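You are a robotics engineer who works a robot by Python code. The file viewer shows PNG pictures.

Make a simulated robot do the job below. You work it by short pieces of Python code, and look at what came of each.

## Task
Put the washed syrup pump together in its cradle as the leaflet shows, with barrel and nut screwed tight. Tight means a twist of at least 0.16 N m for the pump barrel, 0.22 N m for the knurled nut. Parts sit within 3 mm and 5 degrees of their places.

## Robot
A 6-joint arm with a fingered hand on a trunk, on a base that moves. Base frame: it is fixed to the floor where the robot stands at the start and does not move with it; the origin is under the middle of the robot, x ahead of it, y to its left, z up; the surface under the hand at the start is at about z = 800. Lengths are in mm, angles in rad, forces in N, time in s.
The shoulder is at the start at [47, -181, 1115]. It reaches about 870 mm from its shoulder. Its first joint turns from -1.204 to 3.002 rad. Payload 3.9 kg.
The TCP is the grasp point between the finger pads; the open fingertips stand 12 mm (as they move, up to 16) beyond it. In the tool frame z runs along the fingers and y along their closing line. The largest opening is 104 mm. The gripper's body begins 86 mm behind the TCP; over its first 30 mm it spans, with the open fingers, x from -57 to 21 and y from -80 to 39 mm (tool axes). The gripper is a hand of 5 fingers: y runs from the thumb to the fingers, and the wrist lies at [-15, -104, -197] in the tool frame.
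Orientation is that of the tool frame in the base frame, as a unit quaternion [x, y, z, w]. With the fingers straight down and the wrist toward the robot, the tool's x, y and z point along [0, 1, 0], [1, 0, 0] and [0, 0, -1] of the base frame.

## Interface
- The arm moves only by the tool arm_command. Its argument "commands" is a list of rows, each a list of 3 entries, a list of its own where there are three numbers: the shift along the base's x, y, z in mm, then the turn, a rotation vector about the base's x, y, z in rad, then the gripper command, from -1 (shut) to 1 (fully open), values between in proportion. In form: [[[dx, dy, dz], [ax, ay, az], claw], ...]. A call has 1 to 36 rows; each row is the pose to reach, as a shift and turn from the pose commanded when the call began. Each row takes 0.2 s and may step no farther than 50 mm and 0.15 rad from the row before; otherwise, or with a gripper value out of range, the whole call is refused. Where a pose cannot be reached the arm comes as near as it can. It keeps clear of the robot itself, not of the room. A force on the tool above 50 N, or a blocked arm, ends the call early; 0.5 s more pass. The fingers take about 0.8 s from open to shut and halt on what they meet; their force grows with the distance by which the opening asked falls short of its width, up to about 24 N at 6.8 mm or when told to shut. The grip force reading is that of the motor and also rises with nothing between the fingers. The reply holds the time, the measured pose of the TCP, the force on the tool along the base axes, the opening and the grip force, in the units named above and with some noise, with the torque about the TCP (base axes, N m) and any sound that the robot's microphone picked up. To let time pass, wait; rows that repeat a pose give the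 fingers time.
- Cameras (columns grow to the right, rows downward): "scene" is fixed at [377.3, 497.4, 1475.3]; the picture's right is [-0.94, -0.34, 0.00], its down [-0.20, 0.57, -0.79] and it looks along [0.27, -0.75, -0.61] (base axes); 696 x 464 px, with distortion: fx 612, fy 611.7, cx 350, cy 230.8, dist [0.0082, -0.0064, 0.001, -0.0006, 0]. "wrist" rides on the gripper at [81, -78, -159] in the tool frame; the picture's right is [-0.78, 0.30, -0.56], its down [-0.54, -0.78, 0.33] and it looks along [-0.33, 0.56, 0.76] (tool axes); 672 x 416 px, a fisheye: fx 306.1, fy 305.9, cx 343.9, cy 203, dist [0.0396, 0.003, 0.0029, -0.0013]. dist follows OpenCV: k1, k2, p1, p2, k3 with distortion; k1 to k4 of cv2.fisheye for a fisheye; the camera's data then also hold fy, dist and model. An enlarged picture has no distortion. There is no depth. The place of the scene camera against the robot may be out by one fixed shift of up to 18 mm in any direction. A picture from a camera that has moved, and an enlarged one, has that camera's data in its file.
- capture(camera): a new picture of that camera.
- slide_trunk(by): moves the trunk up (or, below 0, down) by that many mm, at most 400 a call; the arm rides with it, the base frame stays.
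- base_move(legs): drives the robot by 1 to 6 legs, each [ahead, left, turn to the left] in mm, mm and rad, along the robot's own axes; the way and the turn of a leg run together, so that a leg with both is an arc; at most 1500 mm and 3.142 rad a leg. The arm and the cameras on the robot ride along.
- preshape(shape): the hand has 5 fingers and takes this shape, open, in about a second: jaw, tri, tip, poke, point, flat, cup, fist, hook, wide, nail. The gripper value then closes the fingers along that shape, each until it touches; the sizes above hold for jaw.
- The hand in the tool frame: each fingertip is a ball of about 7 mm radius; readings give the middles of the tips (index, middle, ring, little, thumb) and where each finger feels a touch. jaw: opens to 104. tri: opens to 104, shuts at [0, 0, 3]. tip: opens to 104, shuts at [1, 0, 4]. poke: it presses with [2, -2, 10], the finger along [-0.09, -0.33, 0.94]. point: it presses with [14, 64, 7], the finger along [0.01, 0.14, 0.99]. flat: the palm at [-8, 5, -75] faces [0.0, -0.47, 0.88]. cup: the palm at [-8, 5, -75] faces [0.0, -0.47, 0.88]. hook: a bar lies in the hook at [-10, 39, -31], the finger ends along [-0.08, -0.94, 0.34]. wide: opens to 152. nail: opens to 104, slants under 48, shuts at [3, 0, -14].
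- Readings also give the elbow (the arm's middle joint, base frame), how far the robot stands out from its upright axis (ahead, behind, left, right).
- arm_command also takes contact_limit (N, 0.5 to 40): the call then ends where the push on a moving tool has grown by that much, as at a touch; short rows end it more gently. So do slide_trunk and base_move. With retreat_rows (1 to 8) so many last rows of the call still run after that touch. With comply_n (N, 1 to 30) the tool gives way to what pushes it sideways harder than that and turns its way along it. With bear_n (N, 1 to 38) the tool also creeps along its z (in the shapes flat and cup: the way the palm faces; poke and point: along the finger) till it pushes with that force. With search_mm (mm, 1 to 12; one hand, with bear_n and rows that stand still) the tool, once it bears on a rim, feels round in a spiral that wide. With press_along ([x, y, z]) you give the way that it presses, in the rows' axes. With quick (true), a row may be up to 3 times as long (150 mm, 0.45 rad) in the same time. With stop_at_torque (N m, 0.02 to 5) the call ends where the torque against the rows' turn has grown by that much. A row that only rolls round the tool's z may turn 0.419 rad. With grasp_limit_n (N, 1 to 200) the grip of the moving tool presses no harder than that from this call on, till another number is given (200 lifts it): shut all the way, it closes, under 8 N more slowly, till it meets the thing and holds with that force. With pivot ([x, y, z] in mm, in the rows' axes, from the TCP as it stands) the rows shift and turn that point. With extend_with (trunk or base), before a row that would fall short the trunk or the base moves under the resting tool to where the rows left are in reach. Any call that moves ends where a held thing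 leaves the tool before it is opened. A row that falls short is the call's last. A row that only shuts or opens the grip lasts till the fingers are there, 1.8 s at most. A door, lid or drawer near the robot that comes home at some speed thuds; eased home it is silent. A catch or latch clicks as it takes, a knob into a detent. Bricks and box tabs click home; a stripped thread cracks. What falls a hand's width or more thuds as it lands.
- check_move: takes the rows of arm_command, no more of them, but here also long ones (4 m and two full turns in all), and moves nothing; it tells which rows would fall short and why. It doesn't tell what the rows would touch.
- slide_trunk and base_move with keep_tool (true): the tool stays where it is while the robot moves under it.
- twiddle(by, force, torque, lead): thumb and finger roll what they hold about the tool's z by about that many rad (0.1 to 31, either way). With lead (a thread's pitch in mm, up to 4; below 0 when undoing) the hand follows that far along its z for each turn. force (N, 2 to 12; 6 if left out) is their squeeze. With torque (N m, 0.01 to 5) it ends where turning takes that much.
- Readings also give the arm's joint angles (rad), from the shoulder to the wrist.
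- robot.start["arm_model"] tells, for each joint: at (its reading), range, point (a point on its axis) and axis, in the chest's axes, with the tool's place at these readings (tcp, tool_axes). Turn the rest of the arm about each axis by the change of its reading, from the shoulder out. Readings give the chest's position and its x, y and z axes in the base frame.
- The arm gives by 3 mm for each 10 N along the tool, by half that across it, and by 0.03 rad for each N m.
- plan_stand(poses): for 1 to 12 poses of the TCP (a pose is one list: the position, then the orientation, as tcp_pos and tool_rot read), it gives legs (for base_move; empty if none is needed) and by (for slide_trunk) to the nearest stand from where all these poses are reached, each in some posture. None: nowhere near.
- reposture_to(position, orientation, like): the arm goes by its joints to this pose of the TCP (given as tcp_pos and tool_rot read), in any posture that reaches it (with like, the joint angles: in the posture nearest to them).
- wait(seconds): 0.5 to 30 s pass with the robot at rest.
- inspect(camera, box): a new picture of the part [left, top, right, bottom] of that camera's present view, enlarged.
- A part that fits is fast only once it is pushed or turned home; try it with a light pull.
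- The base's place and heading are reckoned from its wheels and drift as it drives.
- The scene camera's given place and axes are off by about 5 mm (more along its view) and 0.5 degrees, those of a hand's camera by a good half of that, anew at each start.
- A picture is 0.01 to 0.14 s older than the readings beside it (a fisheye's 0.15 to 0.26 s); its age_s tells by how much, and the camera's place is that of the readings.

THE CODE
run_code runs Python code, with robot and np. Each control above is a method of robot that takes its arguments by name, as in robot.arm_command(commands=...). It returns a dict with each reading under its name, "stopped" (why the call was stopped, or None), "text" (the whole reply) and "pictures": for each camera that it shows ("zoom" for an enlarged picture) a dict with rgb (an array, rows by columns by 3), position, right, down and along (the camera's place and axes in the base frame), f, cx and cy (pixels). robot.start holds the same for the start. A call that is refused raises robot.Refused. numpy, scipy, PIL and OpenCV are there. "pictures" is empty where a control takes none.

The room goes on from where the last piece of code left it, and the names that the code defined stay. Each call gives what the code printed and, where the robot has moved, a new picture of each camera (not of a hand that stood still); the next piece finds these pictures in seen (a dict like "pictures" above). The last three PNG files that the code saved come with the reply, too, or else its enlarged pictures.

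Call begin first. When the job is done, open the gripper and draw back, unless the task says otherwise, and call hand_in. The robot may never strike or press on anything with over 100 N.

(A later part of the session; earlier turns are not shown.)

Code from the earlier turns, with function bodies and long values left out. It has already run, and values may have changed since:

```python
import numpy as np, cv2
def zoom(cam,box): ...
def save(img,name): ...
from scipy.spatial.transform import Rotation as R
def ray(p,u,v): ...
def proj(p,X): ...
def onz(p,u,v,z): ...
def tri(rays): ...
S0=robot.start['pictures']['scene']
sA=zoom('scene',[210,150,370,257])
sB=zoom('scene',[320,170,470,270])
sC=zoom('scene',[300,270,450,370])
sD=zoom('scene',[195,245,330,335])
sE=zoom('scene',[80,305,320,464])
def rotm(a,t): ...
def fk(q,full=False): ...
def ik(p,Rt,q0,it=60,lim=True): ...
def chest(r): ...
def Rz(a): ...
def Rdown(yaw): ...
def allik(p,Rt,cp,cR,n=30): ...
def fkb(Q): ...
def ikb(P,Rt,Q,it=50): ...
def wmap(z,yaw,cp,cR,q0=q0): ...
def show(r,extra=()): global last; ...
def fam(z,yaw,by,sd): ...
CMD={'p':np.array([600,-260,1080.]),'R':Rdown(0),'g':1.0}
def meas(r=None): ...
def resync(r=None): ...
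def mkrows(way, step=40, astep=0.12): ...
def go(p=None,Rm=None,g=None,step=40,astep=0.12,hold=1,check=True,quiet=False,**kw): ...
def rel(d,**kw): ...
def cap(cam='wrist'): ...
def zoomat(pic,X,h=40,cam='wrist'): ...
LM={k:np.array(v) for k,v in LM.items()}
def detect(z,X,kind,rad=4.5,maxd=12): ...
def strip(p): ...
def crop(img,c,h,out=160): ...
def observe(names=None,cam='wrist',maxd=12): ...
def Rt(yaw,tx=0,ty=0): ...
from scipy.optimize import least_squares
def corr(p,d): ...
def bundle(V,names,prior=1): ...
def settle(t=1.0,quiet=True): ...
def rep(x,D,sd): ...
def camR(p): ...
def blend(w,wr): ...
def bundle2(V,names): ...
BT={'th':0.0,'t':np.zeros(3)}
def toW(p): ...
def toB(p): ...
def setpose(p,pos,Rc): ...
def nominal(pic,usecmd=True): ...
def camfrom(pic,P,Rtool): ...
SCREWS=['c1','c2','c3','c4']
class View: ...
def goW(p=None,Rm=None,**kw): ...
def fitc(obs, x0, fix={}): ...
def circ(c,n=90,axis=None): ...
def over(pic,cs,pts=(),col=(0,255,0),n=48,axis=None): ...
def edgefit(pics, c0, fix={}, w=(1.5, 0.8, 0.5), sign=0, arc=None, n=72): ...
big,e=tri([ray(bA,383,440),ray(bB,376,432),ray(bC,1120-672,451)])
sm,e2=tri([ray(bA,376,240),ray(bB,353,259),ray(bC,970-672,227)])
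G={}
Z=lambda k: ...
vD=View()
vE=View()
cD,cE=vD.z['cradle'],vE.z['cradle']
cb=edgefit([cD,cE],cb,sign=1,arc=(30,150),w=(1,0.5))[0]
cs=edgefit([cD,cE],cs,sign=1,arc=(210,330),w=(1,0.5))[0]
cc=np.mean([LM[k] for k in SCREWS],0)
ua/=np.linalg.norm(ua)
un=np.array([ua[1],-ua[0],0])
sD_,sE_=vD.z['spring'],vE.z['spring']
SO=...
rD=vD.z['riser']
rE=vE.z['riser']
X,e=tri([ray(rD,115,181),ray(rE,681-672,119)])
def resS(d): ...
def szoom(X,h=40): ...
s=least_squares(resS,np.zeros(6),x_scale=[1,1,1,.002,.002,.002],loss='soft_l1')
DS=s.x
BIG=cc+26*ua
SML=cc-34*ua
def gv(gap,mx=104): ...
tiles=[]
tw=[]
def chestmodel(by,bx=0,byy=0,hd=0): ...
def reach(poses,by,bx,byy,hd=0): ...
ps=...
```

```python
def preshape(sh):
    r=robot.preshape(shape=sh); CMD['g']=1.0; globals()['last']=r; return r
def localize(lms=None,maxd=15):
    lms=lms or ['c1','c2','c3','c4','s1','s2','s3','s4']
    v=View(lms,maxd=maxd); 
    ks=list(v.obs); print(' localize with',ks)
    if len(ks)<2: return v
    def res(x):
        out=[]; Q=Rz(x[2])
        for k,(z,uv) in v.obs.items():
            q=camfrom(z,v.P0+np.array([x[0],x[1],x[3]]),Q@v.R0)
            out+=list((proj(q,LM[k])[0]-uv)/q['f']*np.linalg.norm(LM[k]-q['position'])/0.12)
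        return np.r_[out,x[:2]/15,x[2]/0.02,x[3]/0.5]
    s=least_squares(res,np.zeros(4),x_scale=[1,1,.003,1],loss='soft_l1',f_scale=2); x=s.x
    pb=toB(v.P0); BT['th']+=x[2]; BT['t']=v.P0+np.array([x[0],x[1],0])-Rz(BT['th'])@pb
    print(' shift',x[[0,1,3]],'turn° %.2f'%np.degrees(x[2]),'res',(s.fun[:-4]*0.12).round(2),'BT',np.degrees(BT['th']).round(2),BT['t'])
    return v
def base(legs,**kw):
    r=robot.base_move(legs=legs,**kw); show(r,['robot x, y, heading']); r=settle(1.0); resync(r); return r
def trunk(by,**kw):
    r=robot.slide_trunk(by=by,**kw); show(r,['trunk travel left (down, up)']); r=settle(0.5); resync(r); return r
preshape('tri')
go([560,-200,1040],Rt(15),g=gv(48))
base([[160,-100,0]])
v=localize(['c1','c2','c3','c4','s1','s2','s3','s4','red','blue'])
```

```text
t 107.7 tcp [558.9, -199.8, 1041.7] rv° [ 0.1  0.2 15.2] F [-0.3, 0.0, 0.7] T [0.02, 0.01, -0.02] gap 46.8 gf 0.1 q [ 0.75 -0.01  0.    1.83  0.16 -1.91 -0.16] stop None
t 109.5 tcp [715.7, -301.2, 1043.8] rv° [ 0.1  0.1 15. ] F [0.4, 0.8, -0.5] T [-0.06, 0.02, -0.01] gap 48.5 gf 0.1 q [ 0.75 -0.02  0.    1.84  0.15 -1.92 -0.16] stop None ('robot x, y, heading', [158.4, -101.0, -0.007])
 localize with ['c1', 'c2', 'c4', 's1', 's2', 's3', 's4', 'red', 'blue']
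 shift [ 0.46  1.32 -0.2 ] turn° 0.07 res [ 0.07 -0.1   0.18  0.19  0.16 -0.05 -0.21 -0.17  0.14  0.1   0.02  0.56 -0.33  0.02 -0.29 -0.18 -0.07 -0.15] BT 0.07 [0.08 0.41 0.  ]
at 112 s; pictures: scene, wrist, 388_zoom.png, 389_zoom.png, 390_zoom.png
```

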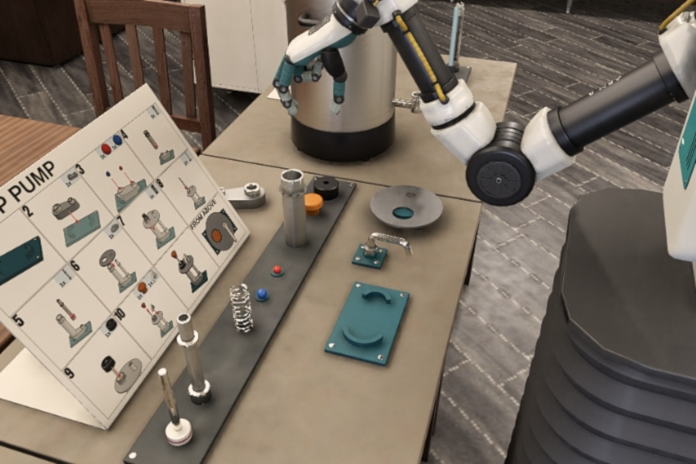

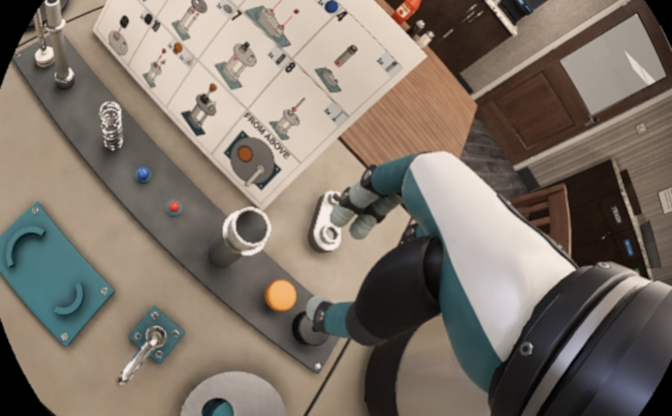

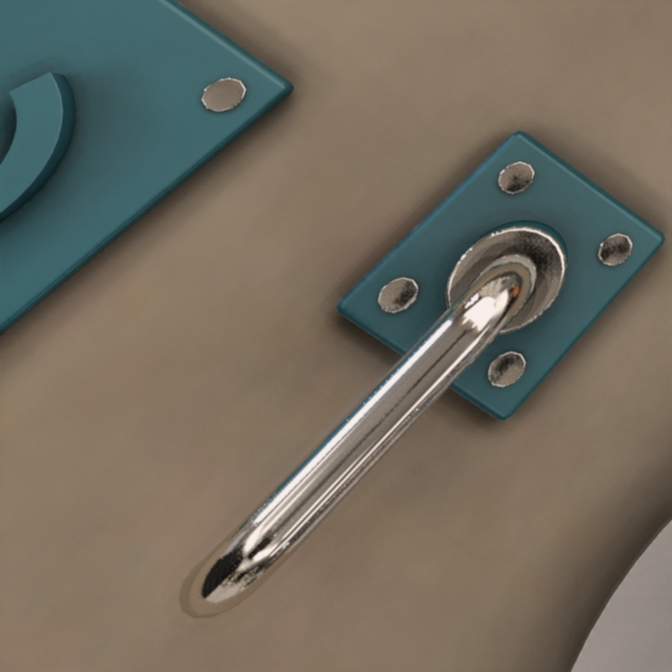

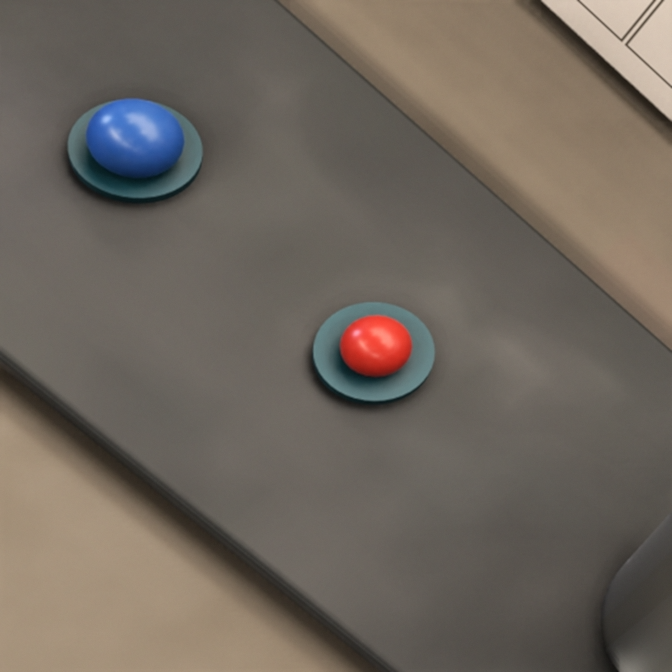

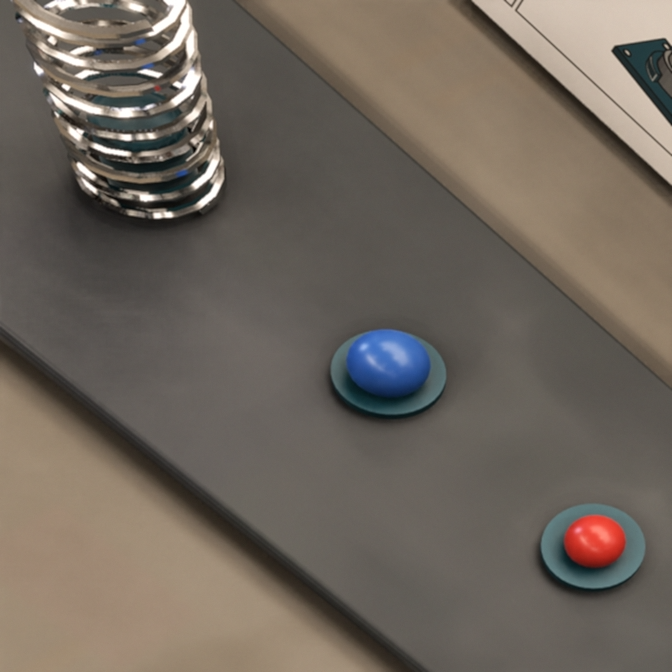

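```python
_nom=nominal
def nominal(pic,usecmd=False): return _nom(pic,False)
ALL=['c1','c2','c3','c4','s1','s2','s3','s4']
goW([820,-335,1020],Rt(25))
trunk(-85,keep_tool=True)
r=goW([867.3,-342.4,900],Rt(35)); print(r['elbow'])
v=View(ALL); z=v.zoom([875,-338,830],60,'body')
save(over(z,[[*big,15],[*sm,10]],[v.P+v.R@np.array(t) for t in last['fingertips']]),'a.png')
```

```text
t 112.8 tcp [818.8, -336.3, 1021.7] rv° [ 0.  -0.3 25.2] F [-0.8, 0.5, 0.2] T [0.0, 0.01, 0.0] gap 48.5 gf 0.1 q [ 0.97  0.1   0.    1.28  0.36 -1.62 -0.38] stop None
t 114.8 tcp [819.5, -336.5, 1023.3] rv° [ 0.  -0.3 25.2] F [0.0, 0.1, -0.6] T [0.03, -0.03, 0.01] gap 48.5 gf 0.1 q [ 1.17  0.11  0.    1.38  0.37 -1.83 -0.31] stop None ('trunk travel left (down, up)', [-263.0, 194.0])
t 116.7 tcp [866.2, -346.3, 899.3] rv° [ 0.1  0.2 34.6] F [0.1, -0.2, 0.4] T [-0.04, 0.05, 0.01] gap 48.5 gf 0.0 q [ 1.16  0.13  0.    0.95  0.47 -1.49 -0.62] stop None
[495.2, -330.5, 1019.9]
at 118 s; pictures: scene, wrist, a.png
```

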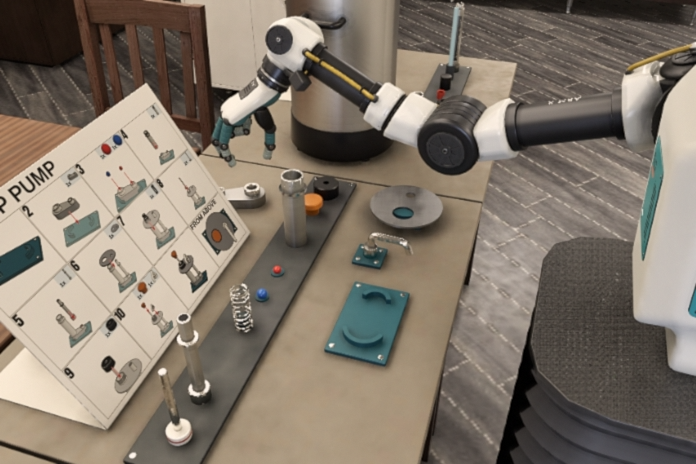

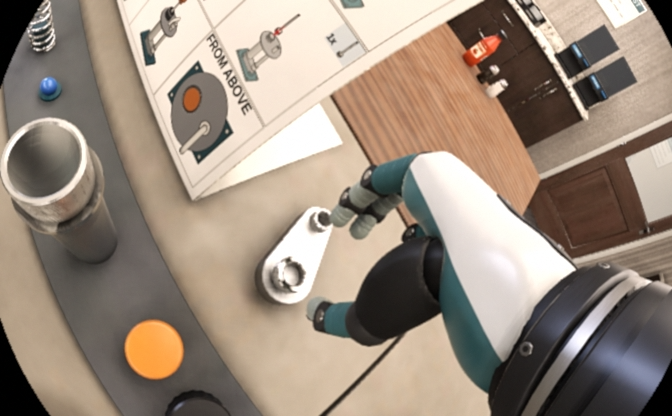

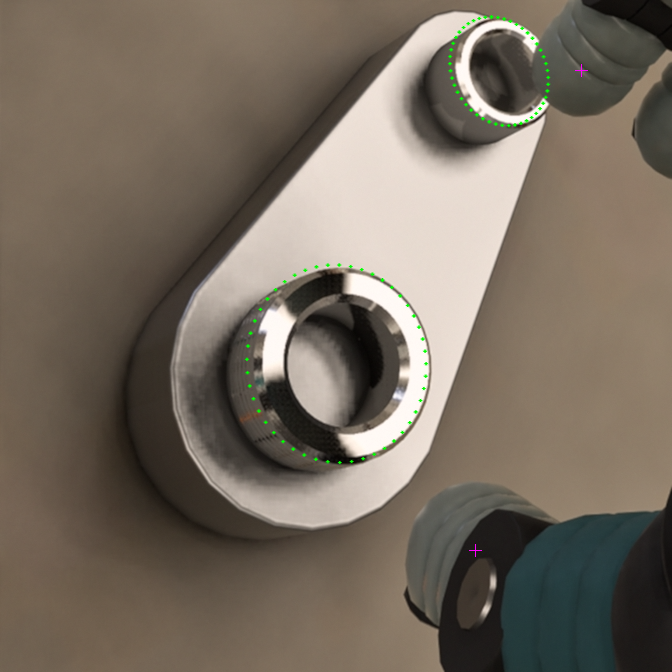

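```python
def est(wait=0.6):
    if wait: settle(wait)
    return nominal(cap())
def sync(P,Rm): CMD['p']=toB(P); CMD['R']=Rz(BT['th']).T@Rm
def fine(P,Rm,n=2,tol=0.5,lms=False,**kw):
    P=np.array(P,float)
    for i in range(n+1):
        if lms: v=View(ALL,wait=0.8,verbose=False); Pe,Re=v.P,v.R
        else: Pe,Re=est(0.8)
        e=P-Pe; er=np.degrees(R.from_matrix(Rm@Re.T).as_rotvec())
        sync(Pe,Re)
        if (np.linalg.norm(e)<tol and np.linalg.norm(er)<0.25) or i==n: break
        goW(P,Rm,quiet=True,**kw)
    print(' fine: at',Pe,'err',e,er)
    return Pe,Re
print(edgefit([z],[*big,9.5],{2:832.4},sign=1,w=(1.5,0.7)))
print(fitc([(z,[(176,350),(180,420),(215,485),(260,518),(310,526),(370,510),(410,475),(195,295)])],[*big[:2],821,24],{3:23.8}))
goW([867.6,-343,860],Rt(35),quiet=True)
fine([867.6,-343,850],Rt(35))
r=goW([867.6,-343,828],Rt(35),step=3,contact_limit=3); print(r['text'])
```

```text
(array([ 867.37, -343.05,  832.4 ,    9.73]), (59, np.float64(0.14)))
(array([ 871.16, -343.89,  813.4 ,   23.8 ]), np.float64(0.24))
 fine: at [ 867.04 -342.54  849.88] err [ 0.56 -0.46  0.12] [-0.11 -0.08  0.03]
t 124.7 tcp [868.3, -342.8, 833.7] rv° [ 0.2 -0.2 34.8] F [-0.1, -0.2, 0.9] T [0.07, 0.02, 0.0] gap 48.3 gf 0.1 q [ 1.1   0.13  0.    0.84  0.48 -1.34 -0.69] stop stopped in row 9: the force on the tool changed by as much as was asked; the commanded pose now lies on the row's line, as far along as the tool got
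clock: 124.7
tcp_pos: [868.3, -342.8, 833.7]
tool_rot: [0.463, 0.886, 0.002, 0.0]
contact_force: [-0.1, -0.2, 0.9]
torque: [0.07, 0.02, 0.0]
finger_gap: 48.3
gripper_force: 0.1
shape: tri
fingertips: [[8.6, 30.3, 4.6], [-8.5, 30.6, 3.4], [-25.3, -7.2, -54.7], [-36.5, -8.1, -61.2], [0.3, -31.6, 3.7]]
touch: [[13.6, 32.5, 11.6], -, -, -, -]
joint angles: [1.105, 0.127, 0.0, 0.841, 0.482, -1.34, -0.689]
elbow: [487.8, -325.9, 1005.7]
joints allow a turn about the tool's z of: [1.745, -0.175]
trunk travel left (down, up): [-263.0, 194.0]
robot x, y, heading: [158.4, -101.1, -0.007]
stands out: [774.0, 308.0, 284.0, 360.0]
chest position: [160.3, -103.9, 1158.3]
chest axes: [[0.9947, -0.0028, -0.1028], [0.003, 1.0, 0.0023], [0.1028, -0.0026, 0.9947]]
stopped in row 9: the force on the tool changed by as much as was asked; the commanded pose now lies on the row's line, as far along as the tool got
at 125 s; pictures: scene, wrist
```

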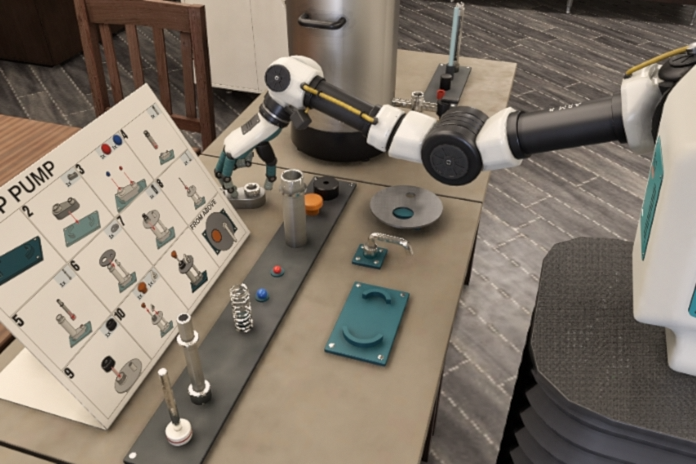

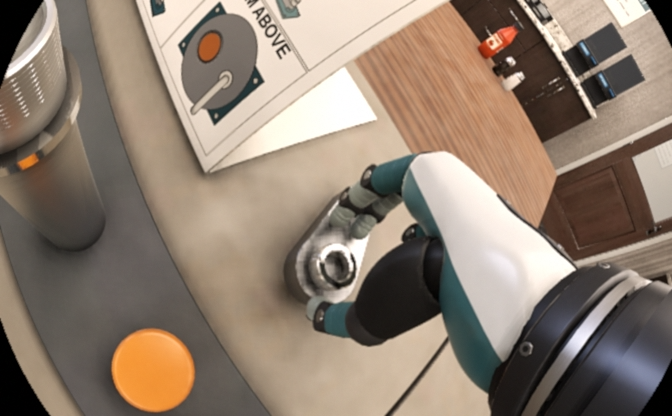

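```python
def grip(g,limit=None,hold=2):
    kw={} if limit is None else {'grasp_limit_n':limit}
    r=robot.arm_command(commands=[[[0,0,0],[0,0,0],float(g)]]*hold,**kw); CMD['g']=float(g)
    if r['stopped']: resync(r)
    show(r); print('   tips',r['fingertips'][:3],r['fingertips'][4],'touch',r.get('touch')); return r
rel([0,0,0.4],quiet=True)
grip(-1,limit=16); r=settle(1,False); print(r['fingertips'],r.get('touch'))
v=View([],wait=0); z=v.zoom([875,-338,830],60); save(np.hstack([z['rgb'],cv2.resize(szoom([875,-338,835],35)['rgb'],(1016,672))]),'a.png')
```

```text
t 126.8 tcp [869.3, -342.0, 835.2] rv° [ 0.2 -0.2 35. ] F [1.3, 0.9, 2.4] T [-0.01, -0.04, 0.0] gap 21.5 gf 12.1 q [ 1.1   0.13  0.    0.84  0.48 -1.34 -0.69] stop None
   tips [[8.8, 15.2, 5.5], [-9.7, 15.7, 4.8], [-25.3, -7.2, -54.7]] [0.4, -25.1, 3.3] touch [[6.0, 8.4, 4.1], [-10.6, 13.0, 9.4], None, None, [-0.7, -17.7, 2.9]]
t 127.8 tcp [868.6, -343.1, 833.5] rv° [ 0.1 -0.1 34.7] F [-1.1, 1.1, 2.2] T [0.05, -0.05, -0.01] gap 20.3 gf 16.0 q [ 1.1   0.13  0.    0.84  0.48 -1.34 -0.69] stop None
[[8.7, 14.4, 3.6], [-9.3, 15.1, 3.6], [-25.2, -7.2, -63.3], [-36.9, -7.3, -68.4], [0.1, -22.5, 2.8]] [[6.9, 10.5, 5.2], [-7.8, 11.0, 4.1], None, None, [0.2, -17.8, 2.8]]
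at 128 s; pictures: scene, wrist, a.png
```

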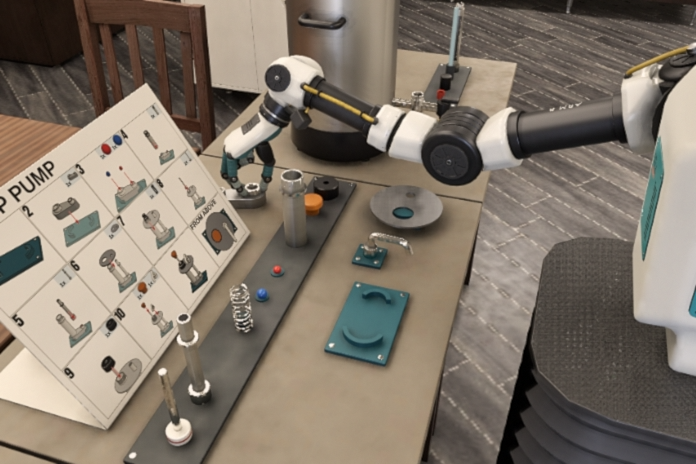

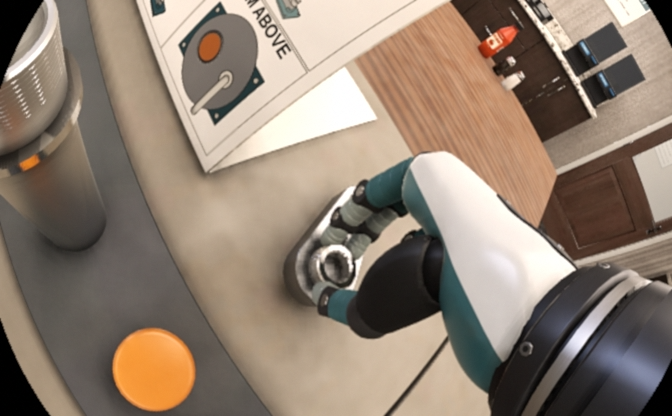

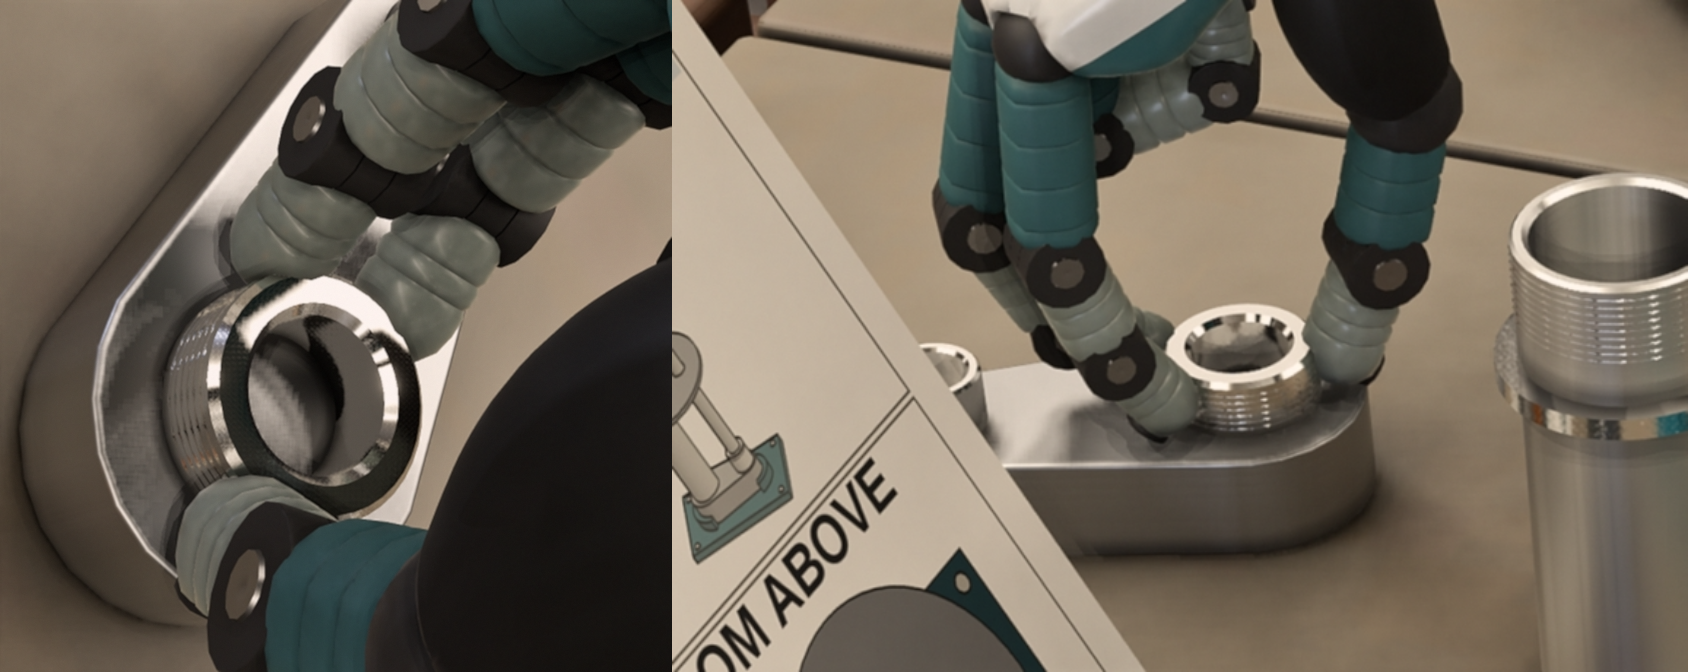

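```python
P,Rm=est(0); sync(P,Rm)
r=goW(P+[0,0,4],Rm,step=2); settle(0.6,False)
r=goW(P+[-12,-3,4],Rt(-15),step=5,astep=0.06,contact_limit=8); print(r['fingertips'],r.get('touch'))
```

```text
t 128.5 tcp [866.7, -342.2, 835.8] rv° [ 0.   0.2 34.7] F [-0.3, 0.8, -2.9] T [0.0, 0.0, -0.03] gap 20.0 gf 15.6 q [ 1.1   0.13  0.    0.86  0.48 -1.36 -0.68] stop None
t 129.1 tcp [867.0, -342.1, 836.3] rv° [-0.1  0.1 34.7] F [0.5, -0.1, -4.0] T [0.0, -0.03, -0.01] gap 20.0 gf 15.8 q [ 1.1   0.13  0.    0.86  0.48 -1.35 -0.68] stop None
t 132.7 tcp [854.8, -345.9, 838.6] rv° [ -0.5  -0.2 -15.1] F [0.3, 0.6, -3.0] T [0.04, 0.01, -0.02] gap 18.7 gf 16.2 q [ 0.91 -0.04  0.    1.12 -0.2  -1.3   0.26] stop None
[[8.7, 14.4, 3.6], [-9.3, 15.1, 3.6], [-25.0, -4.0, -64.8], [-36.3, -4.6, -70.8], [1.3, -22.0, 3.3]] [[7.6, 9.9, 4.2], [-6.6, 11.1, 3.9], None, None, [0.0, -17.2, 3.2]]
at 133 s; pictures: scene, wrist
```

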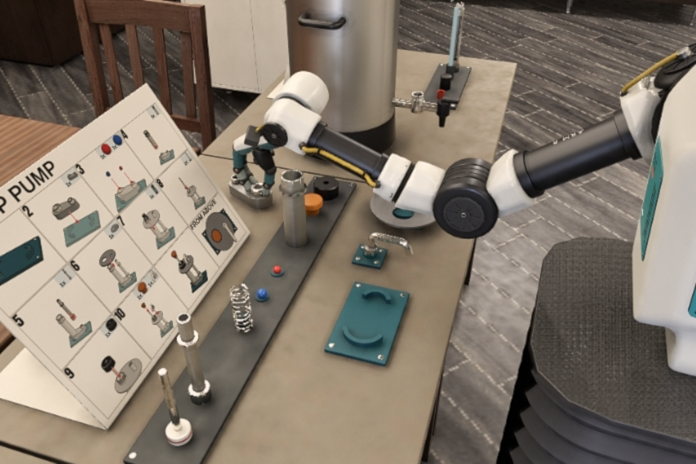

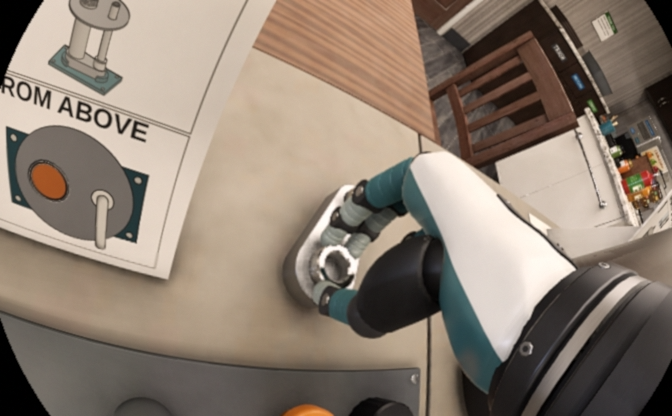

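```python
r=goW([850,-352,P[2]+4],Rt(-50),step=5,astep=0.06,contact_limit=8); print(r['elbow'])
r=rel([0,0,-7],step=1,contact_limit=4)
grip(gv(50),hold=3)
r=rel([0,0,55],step=15)
```

```text
t 135.5 tcp [850.1, -352.3, 836.8] rv° [ -0.4   0.1 -50. ] F [1.4, -0.7, -3.6] T [-0.01, 0.01, 0.0] gap 18.7 gf 16.1 q [ 1.   -0.11  0.    0.89 -0.6  -1.4   0.93] stop None
[471.1, -250.9, 973.8]
t 137.5 tcp [849.3, -353.9, 834.4] rv° [ -0.4   0.1 -50. ] F [-0.3, -0.8, -0.8] T [-0.04, -0.06, 0.03] gap 19.3 gf 16.3 q [ 0.99 -0.11  0.    0.89 -0.6  -1.39  0.93] stop stopped in row 7: the force on the tool changed by as much as was asked; the commanded pose now lies on the row's line, as far along as the tool got
t 139.0 tcp [849.1, -354.3, 834.3] rv° [ -0.4   0.1 -50. ] F [0.3, -0.2, -0.3] T [0.03, 0.0, -0.02] gap 50.0 gf 0.1 q [ 0.99 -0.11  0.    0.89 -0.59 -1.39  0.93] stop None
   tips [[7.9, 31.4, 4.3], [-8.3, 31.7, 4.2], [-25.0, -6.5, -56.1]] [-0.1, -32.8, 2.5] touch None
t 140.5 tcp [850.6, -352.2, 890.0] rv° [ -0.4   0.1 -50. ] F [0.5, 0.3, 0.2] T [0.01, 0.01, 0.0] gap 50.0 gf 0.0 q [ 1.06 -0.12  0.    0.95 -0.59 -1.5   0.87] stop None
at 140 s; pictures: scene, wrist
```

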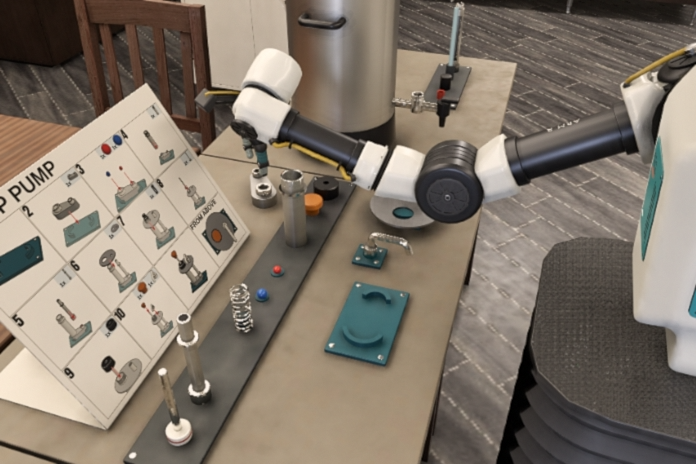

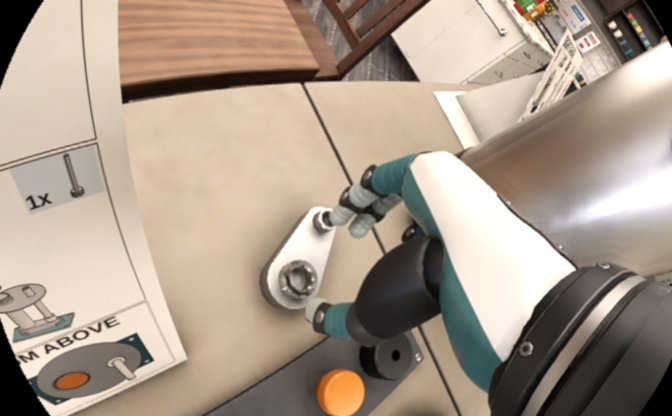

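```python
v1=View([]); z1=v1.zoom([862,-370,830],65)
goW([850,-355,900],Rt(0),g=gv(70),quiet=True)
goW([835,-372,895],Rt(34)); v2=View([]); z2=v2.zoom([862,-370,830],65)
b0=np.array([848,-351.5,832.4]); s0=b0+60*np.array([np.cos(np.radians(-56)),np.sin(np.radians(-56)),0])
save(np.hstack([over(z,[[*b0,9.7],[*s0,7.5]]) for z in (z1,z2)]),'a.png')
```

```text
t 145.2 tcp [835.1, -373.2, 895.2] rv° [ 0.6 -0.1 33.8] F [-0.5, -0.1, 0.1] T [0.04, -0.02, -0.01] gap 71.6 gf 0.0 q [ 1.03  0.21  0.    1.17  0.54 -1.58 -0.57] stop None
at 146 s; pictures: scene, wrist, a.png
```

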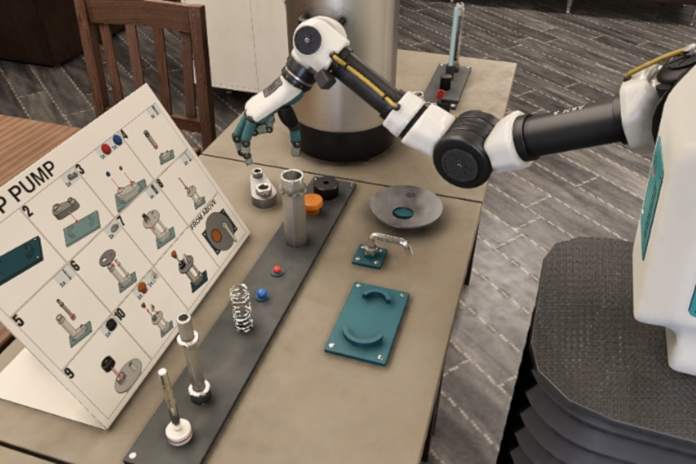

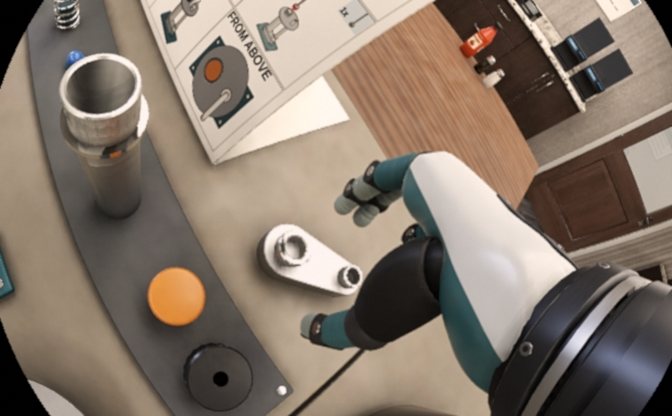

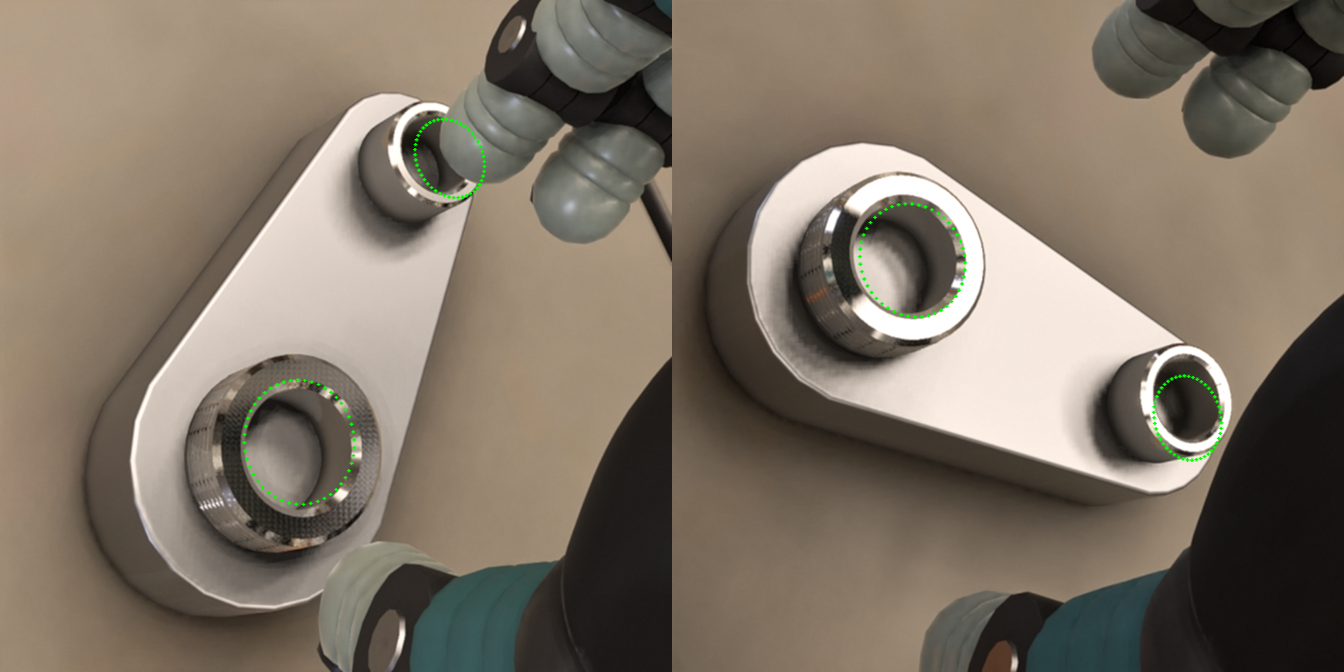

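```python
b1=onz(z1,302,448,832.4); b2=onz(z2,907-672,258,832.4); s2=onz(z2,1189-672,399,832.4); s1=onz(z1,437,157,832.4); print(b1,b2,s1,s2,np.linalg.norm(s2-b2))
ax=(s2-b2)/np.linalg.norm(s2-b2); ang=np.degrees(np.arctan2(ax[1],ax[0])); print(ang)
yaw=ang+90; Pg=(b1+b2)/2+ax*23; Pg[2]=815.5
goW(Pg+[0,0,45],Rt(yaw),g=gv(64),quiet=True); fine(Pg+[0,0,30],Rt(yaw))
r=goW(Pg,Rt(yaw),step=5,contact_limit=3)
grip(-1,limit=22,hold=4); r=settle(0.6,False); print(r['fingertips'],r.get('touch'))
```

```text
[ 846.84 -351.32  832.4 ] [ 847.12 -350.82  832.4 ] [ 882.5  -398.65  832.4 ] [ 883.76 -398.77  832.4 ] 60.345186060203666
-52.61324164958673
 fine: at [ 861.68 -366.97  845.2 ] err [-0.73 -2.37  0.3 ] [-0.01  0.18 -0.02]
t 152.6 tcp [859.0, -371.7, 814.7] rv° [ 0.   0.3 37.3] F [0.4, 0.1, 1.5] T [0.02, 0.0, 0.02] gap 64.4 gf 0.0 q [ 1.1   0.18  0.    0.78  0.55 -1.33 -0.79] stop None
t 155.8 tcp [859.2, -371.6, 814.7] rv° [ 0.   0.3 37.3] F [-0.5, -1.4, 0.7] T [0.0, 0.0, -0.02] gap 34.4 gf 22.3 q [ 1.1   0.18  0.    0.78  0.55 -1.33 -0.79] stop None
   tips [[9.4, 26.9, 4.0], [-9.7, 25.9, 3.9], [-24.9, -3.7, -66.0]] [0.7, -25.0, 3.0] touch [[10.3, 23.4, 4.3], [-7.8, 19.4, 3.8], None, None, [1.3, -20.0, 3.5]]
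t 156.4 tcp [859.2, -371.6, 814.7] rv° [ 0.   0.3 37.3] F [-0.3, -0.9, -0.3] T [0.01, -0.01, 0.01] gap 34.4 gf 21.9 q [ 1.1   0.18  0.    0.78  0.55 -1.33 -0.79] stop None
[[9.4, 26.9, 4.0], [-9.7, 25.9, 3.9], [-24.9, -3.7, -66.0], [-36.7, -4.6, -72.0], [0.7, -25.0, 3.0]] [[10.3, 22.9, 3.9], [-7.9, 20.1, 4.7], None, None, [1.2, -20.7, 3.0]]
at 156 s; pictures: scene, wrist
```

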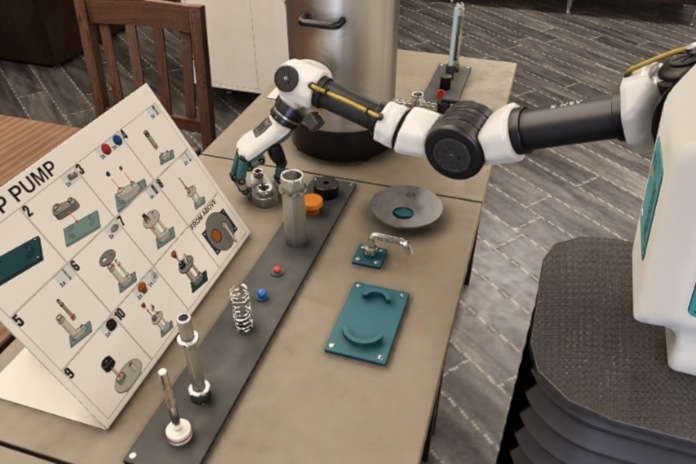

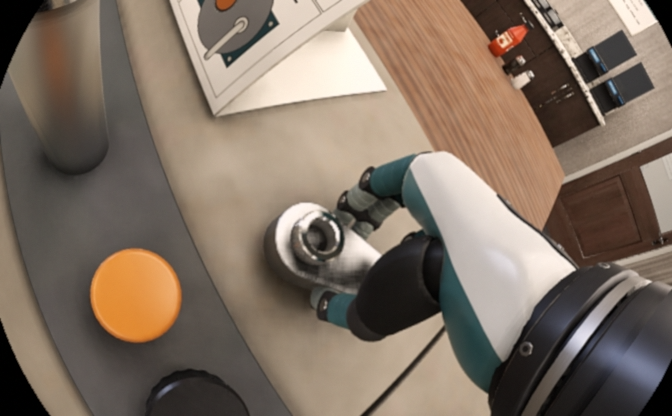

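```python
v3=View([],wait=0); z3=v3.zoom([858,-365,825],65)
rel([0,0,12],step=4); settle(1,False)
v4=View([],wait=0); z4=v4.zoom(np.array([858,-365,825])+v4.P-v3.P,65)
save(np.hstack([z3['rgb'],z4['rgb']]),'a.png'); print(z3['cx'],z3['cy'],z4['cx'],z4['cy'])
```

```text
t 157.5 tcp [858.5, -372.1, 828.7] rv° [ 0.   0.3 37.3] F [0.2, -0.7, -2.6] T [0.01, -0.02, -0.02] gap 33.5 gf 21.9 q [ 1.1   0.18  0.    0.83  0.55 -1.37 -0.77] stop None
t 158.5 tcp [858.4, -372.1, 828.5] rv° [ 0.   0.3 37.3] F [-0.1, 0.0, -2.9] T [0.01, 0.02, 0.02] gap 33.4 gf 21.9 q [ 1.1   0.18  0.    0.83  0.55 -1.37 -0.77] stop None
340.5 75.3 340.5 75.3
at 159 s; pictures: scene, wrist, a.png
```

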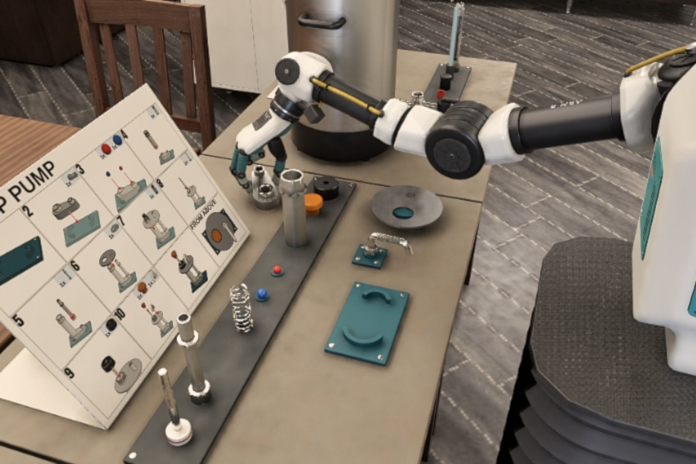

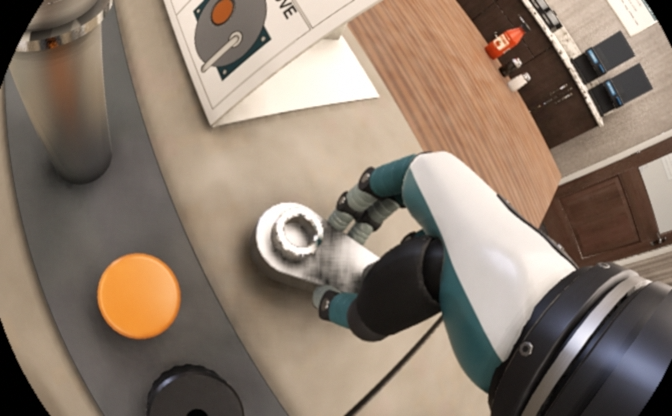

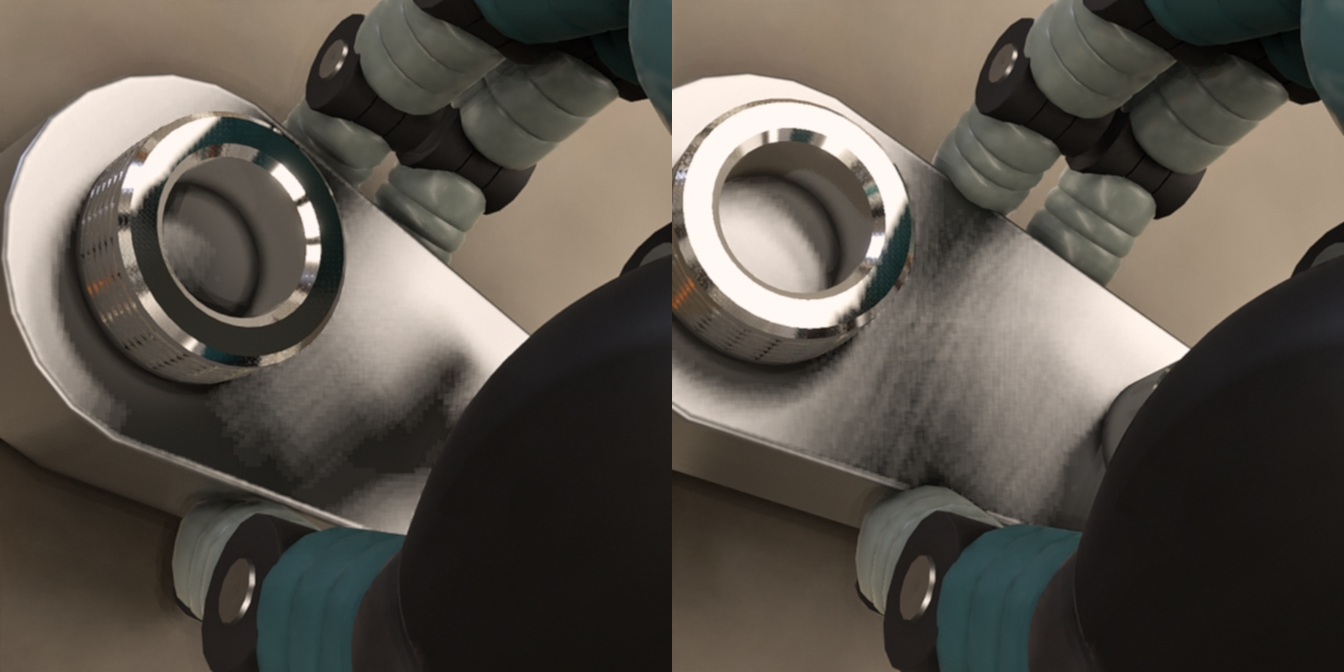

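```python
z=szoom([860,-365,830],35); save(z['rgb'],'a.png'); print(last['fingertips'],last.get('touch'))
r=settle(2,False); print(last['fingertips'],last.get('touch'))
v5=View([],wait=0); z5=v5.zoom(np.array([858,-365,825])+v5.P-v3.P,65);save(np.hstack([z4['rgb'],z5['rgb']]),'b.png')
```

```text
[[8.7, 26.2, 4.0], [-8.8, 24.8, 3.9], [-24.9, -3.7, -66.0], [-36.7, -4.6, -72.0], [-0.8, -23.3, 2.7]] [[9.5, 22.0, 4.5], [-8.6, 18.6, 4.2], None, None, [-0.1, -19.9, 2.7]]
t 160.5 tcp [858.4, -372.0, 828.4] rv° [ 0.   0.3 37.3] F [0.4, 0.4, -3.1] T [-0.05, 0.05, 0.04] gap 32.8 gf 21.7 q [ 1.1   0.18  0.    0.83  0.55 -1.37 -0.77] stop None
[[7.6, 26.7, 4.0], [-9.2, 22.7, 3.7], [-24.9, -3.7, -66.0], [-36.7, -4.6, -72.0], [1.6, -24.0, 2.7]] [[9.3, 22.1, 4.1], [-7.9, 18.8, 3.8], None, None, [1.5, -19.2, 3.8]]
at 161 s; pictures: scene, wrist, a.png, b.png
```

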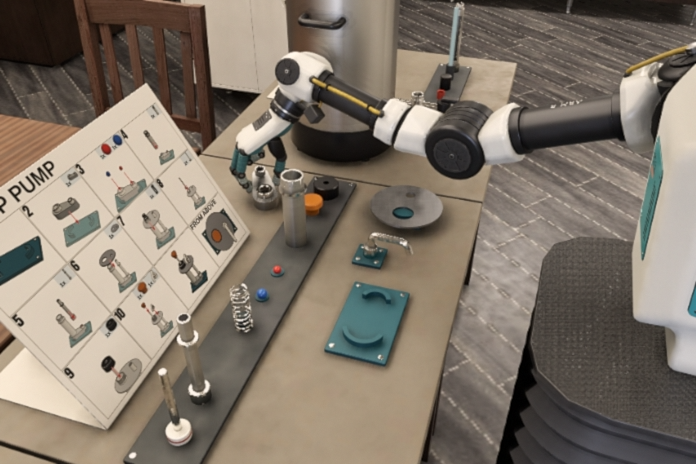

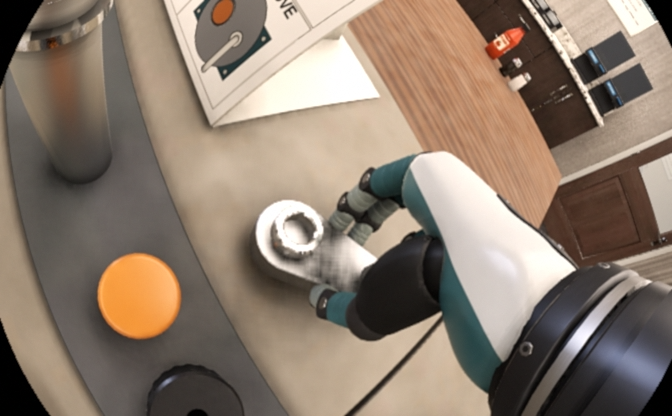

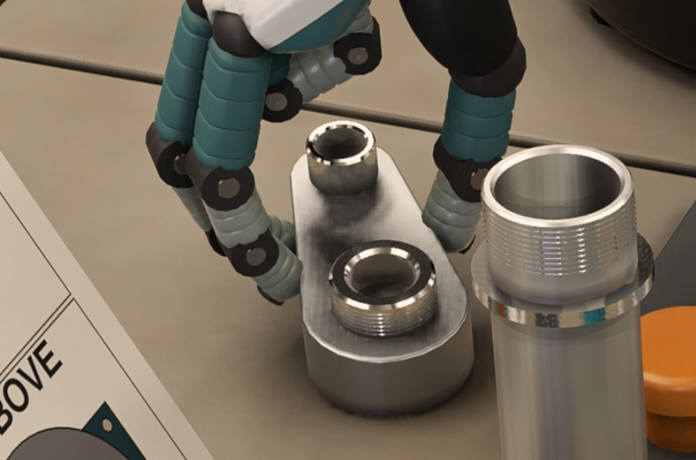

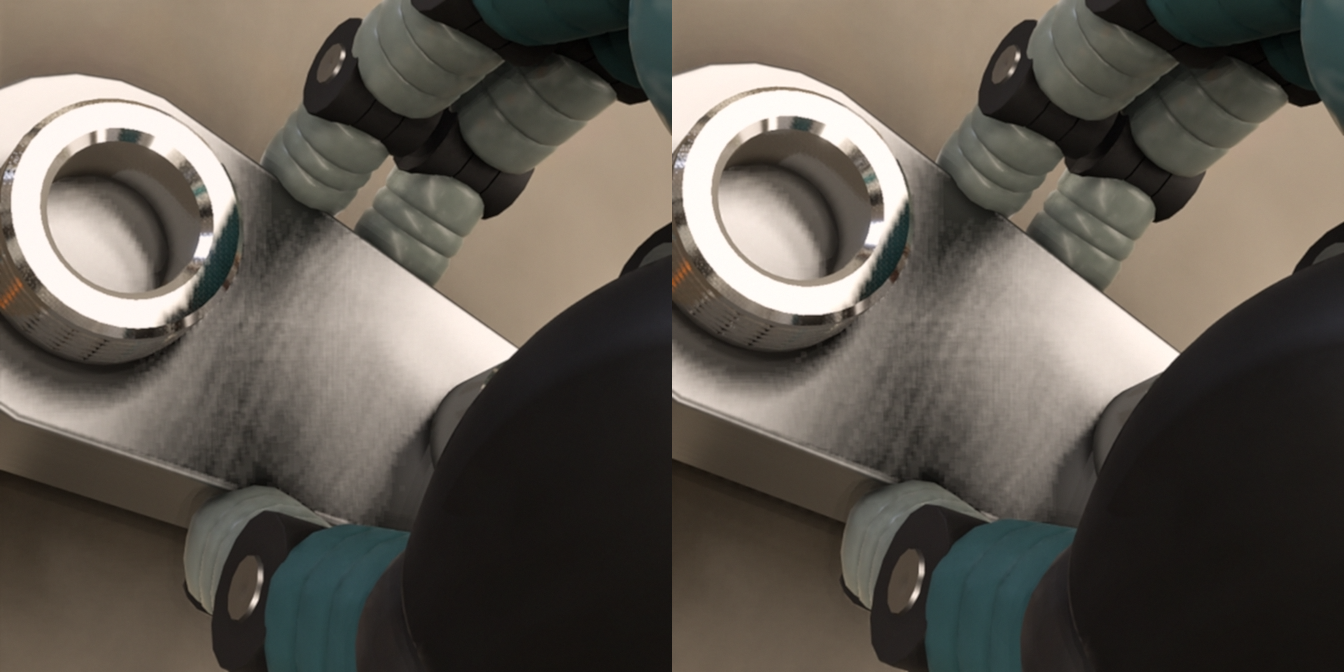

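```python
def ft(n=6):
    F=[];T=[]
    for i in range(n):
        r=settle(0.5); F.append(r['contact_force']); T.append(r['torque'])
    F=np.array(F);T=np.array(T); print(' F',F.mean(0),F.std(0),'T',(T.mean(0)*1000).round(),(T.std(0)*1000).round(),'gap',r['finger_gap']); return F.mean(0),T.mean(0)
F1,T1=ft(8)
z=szoom([860,-365,830],35); a=z['rgb']
rel([0,0,4],step=2,quiet=True); F2,T2=ft(6)
z=szoom([860,-365,830],35); save(np.hstack([a,z['rgb']]),'a.png')
```

```text
F [ 0.25  0.31 -3.38] [0.44 0.36 0.5 ] T [10.  0. -3.] [17. 18. 19.] gap 32.2
 F [-0.2   0.22 -3.98] [0.3  0.46 0.73] T [-27. -23.  -7.] [24. 19.  7.] gap 32.5
at 169 s; pictures: scene, wrist, a.png
```

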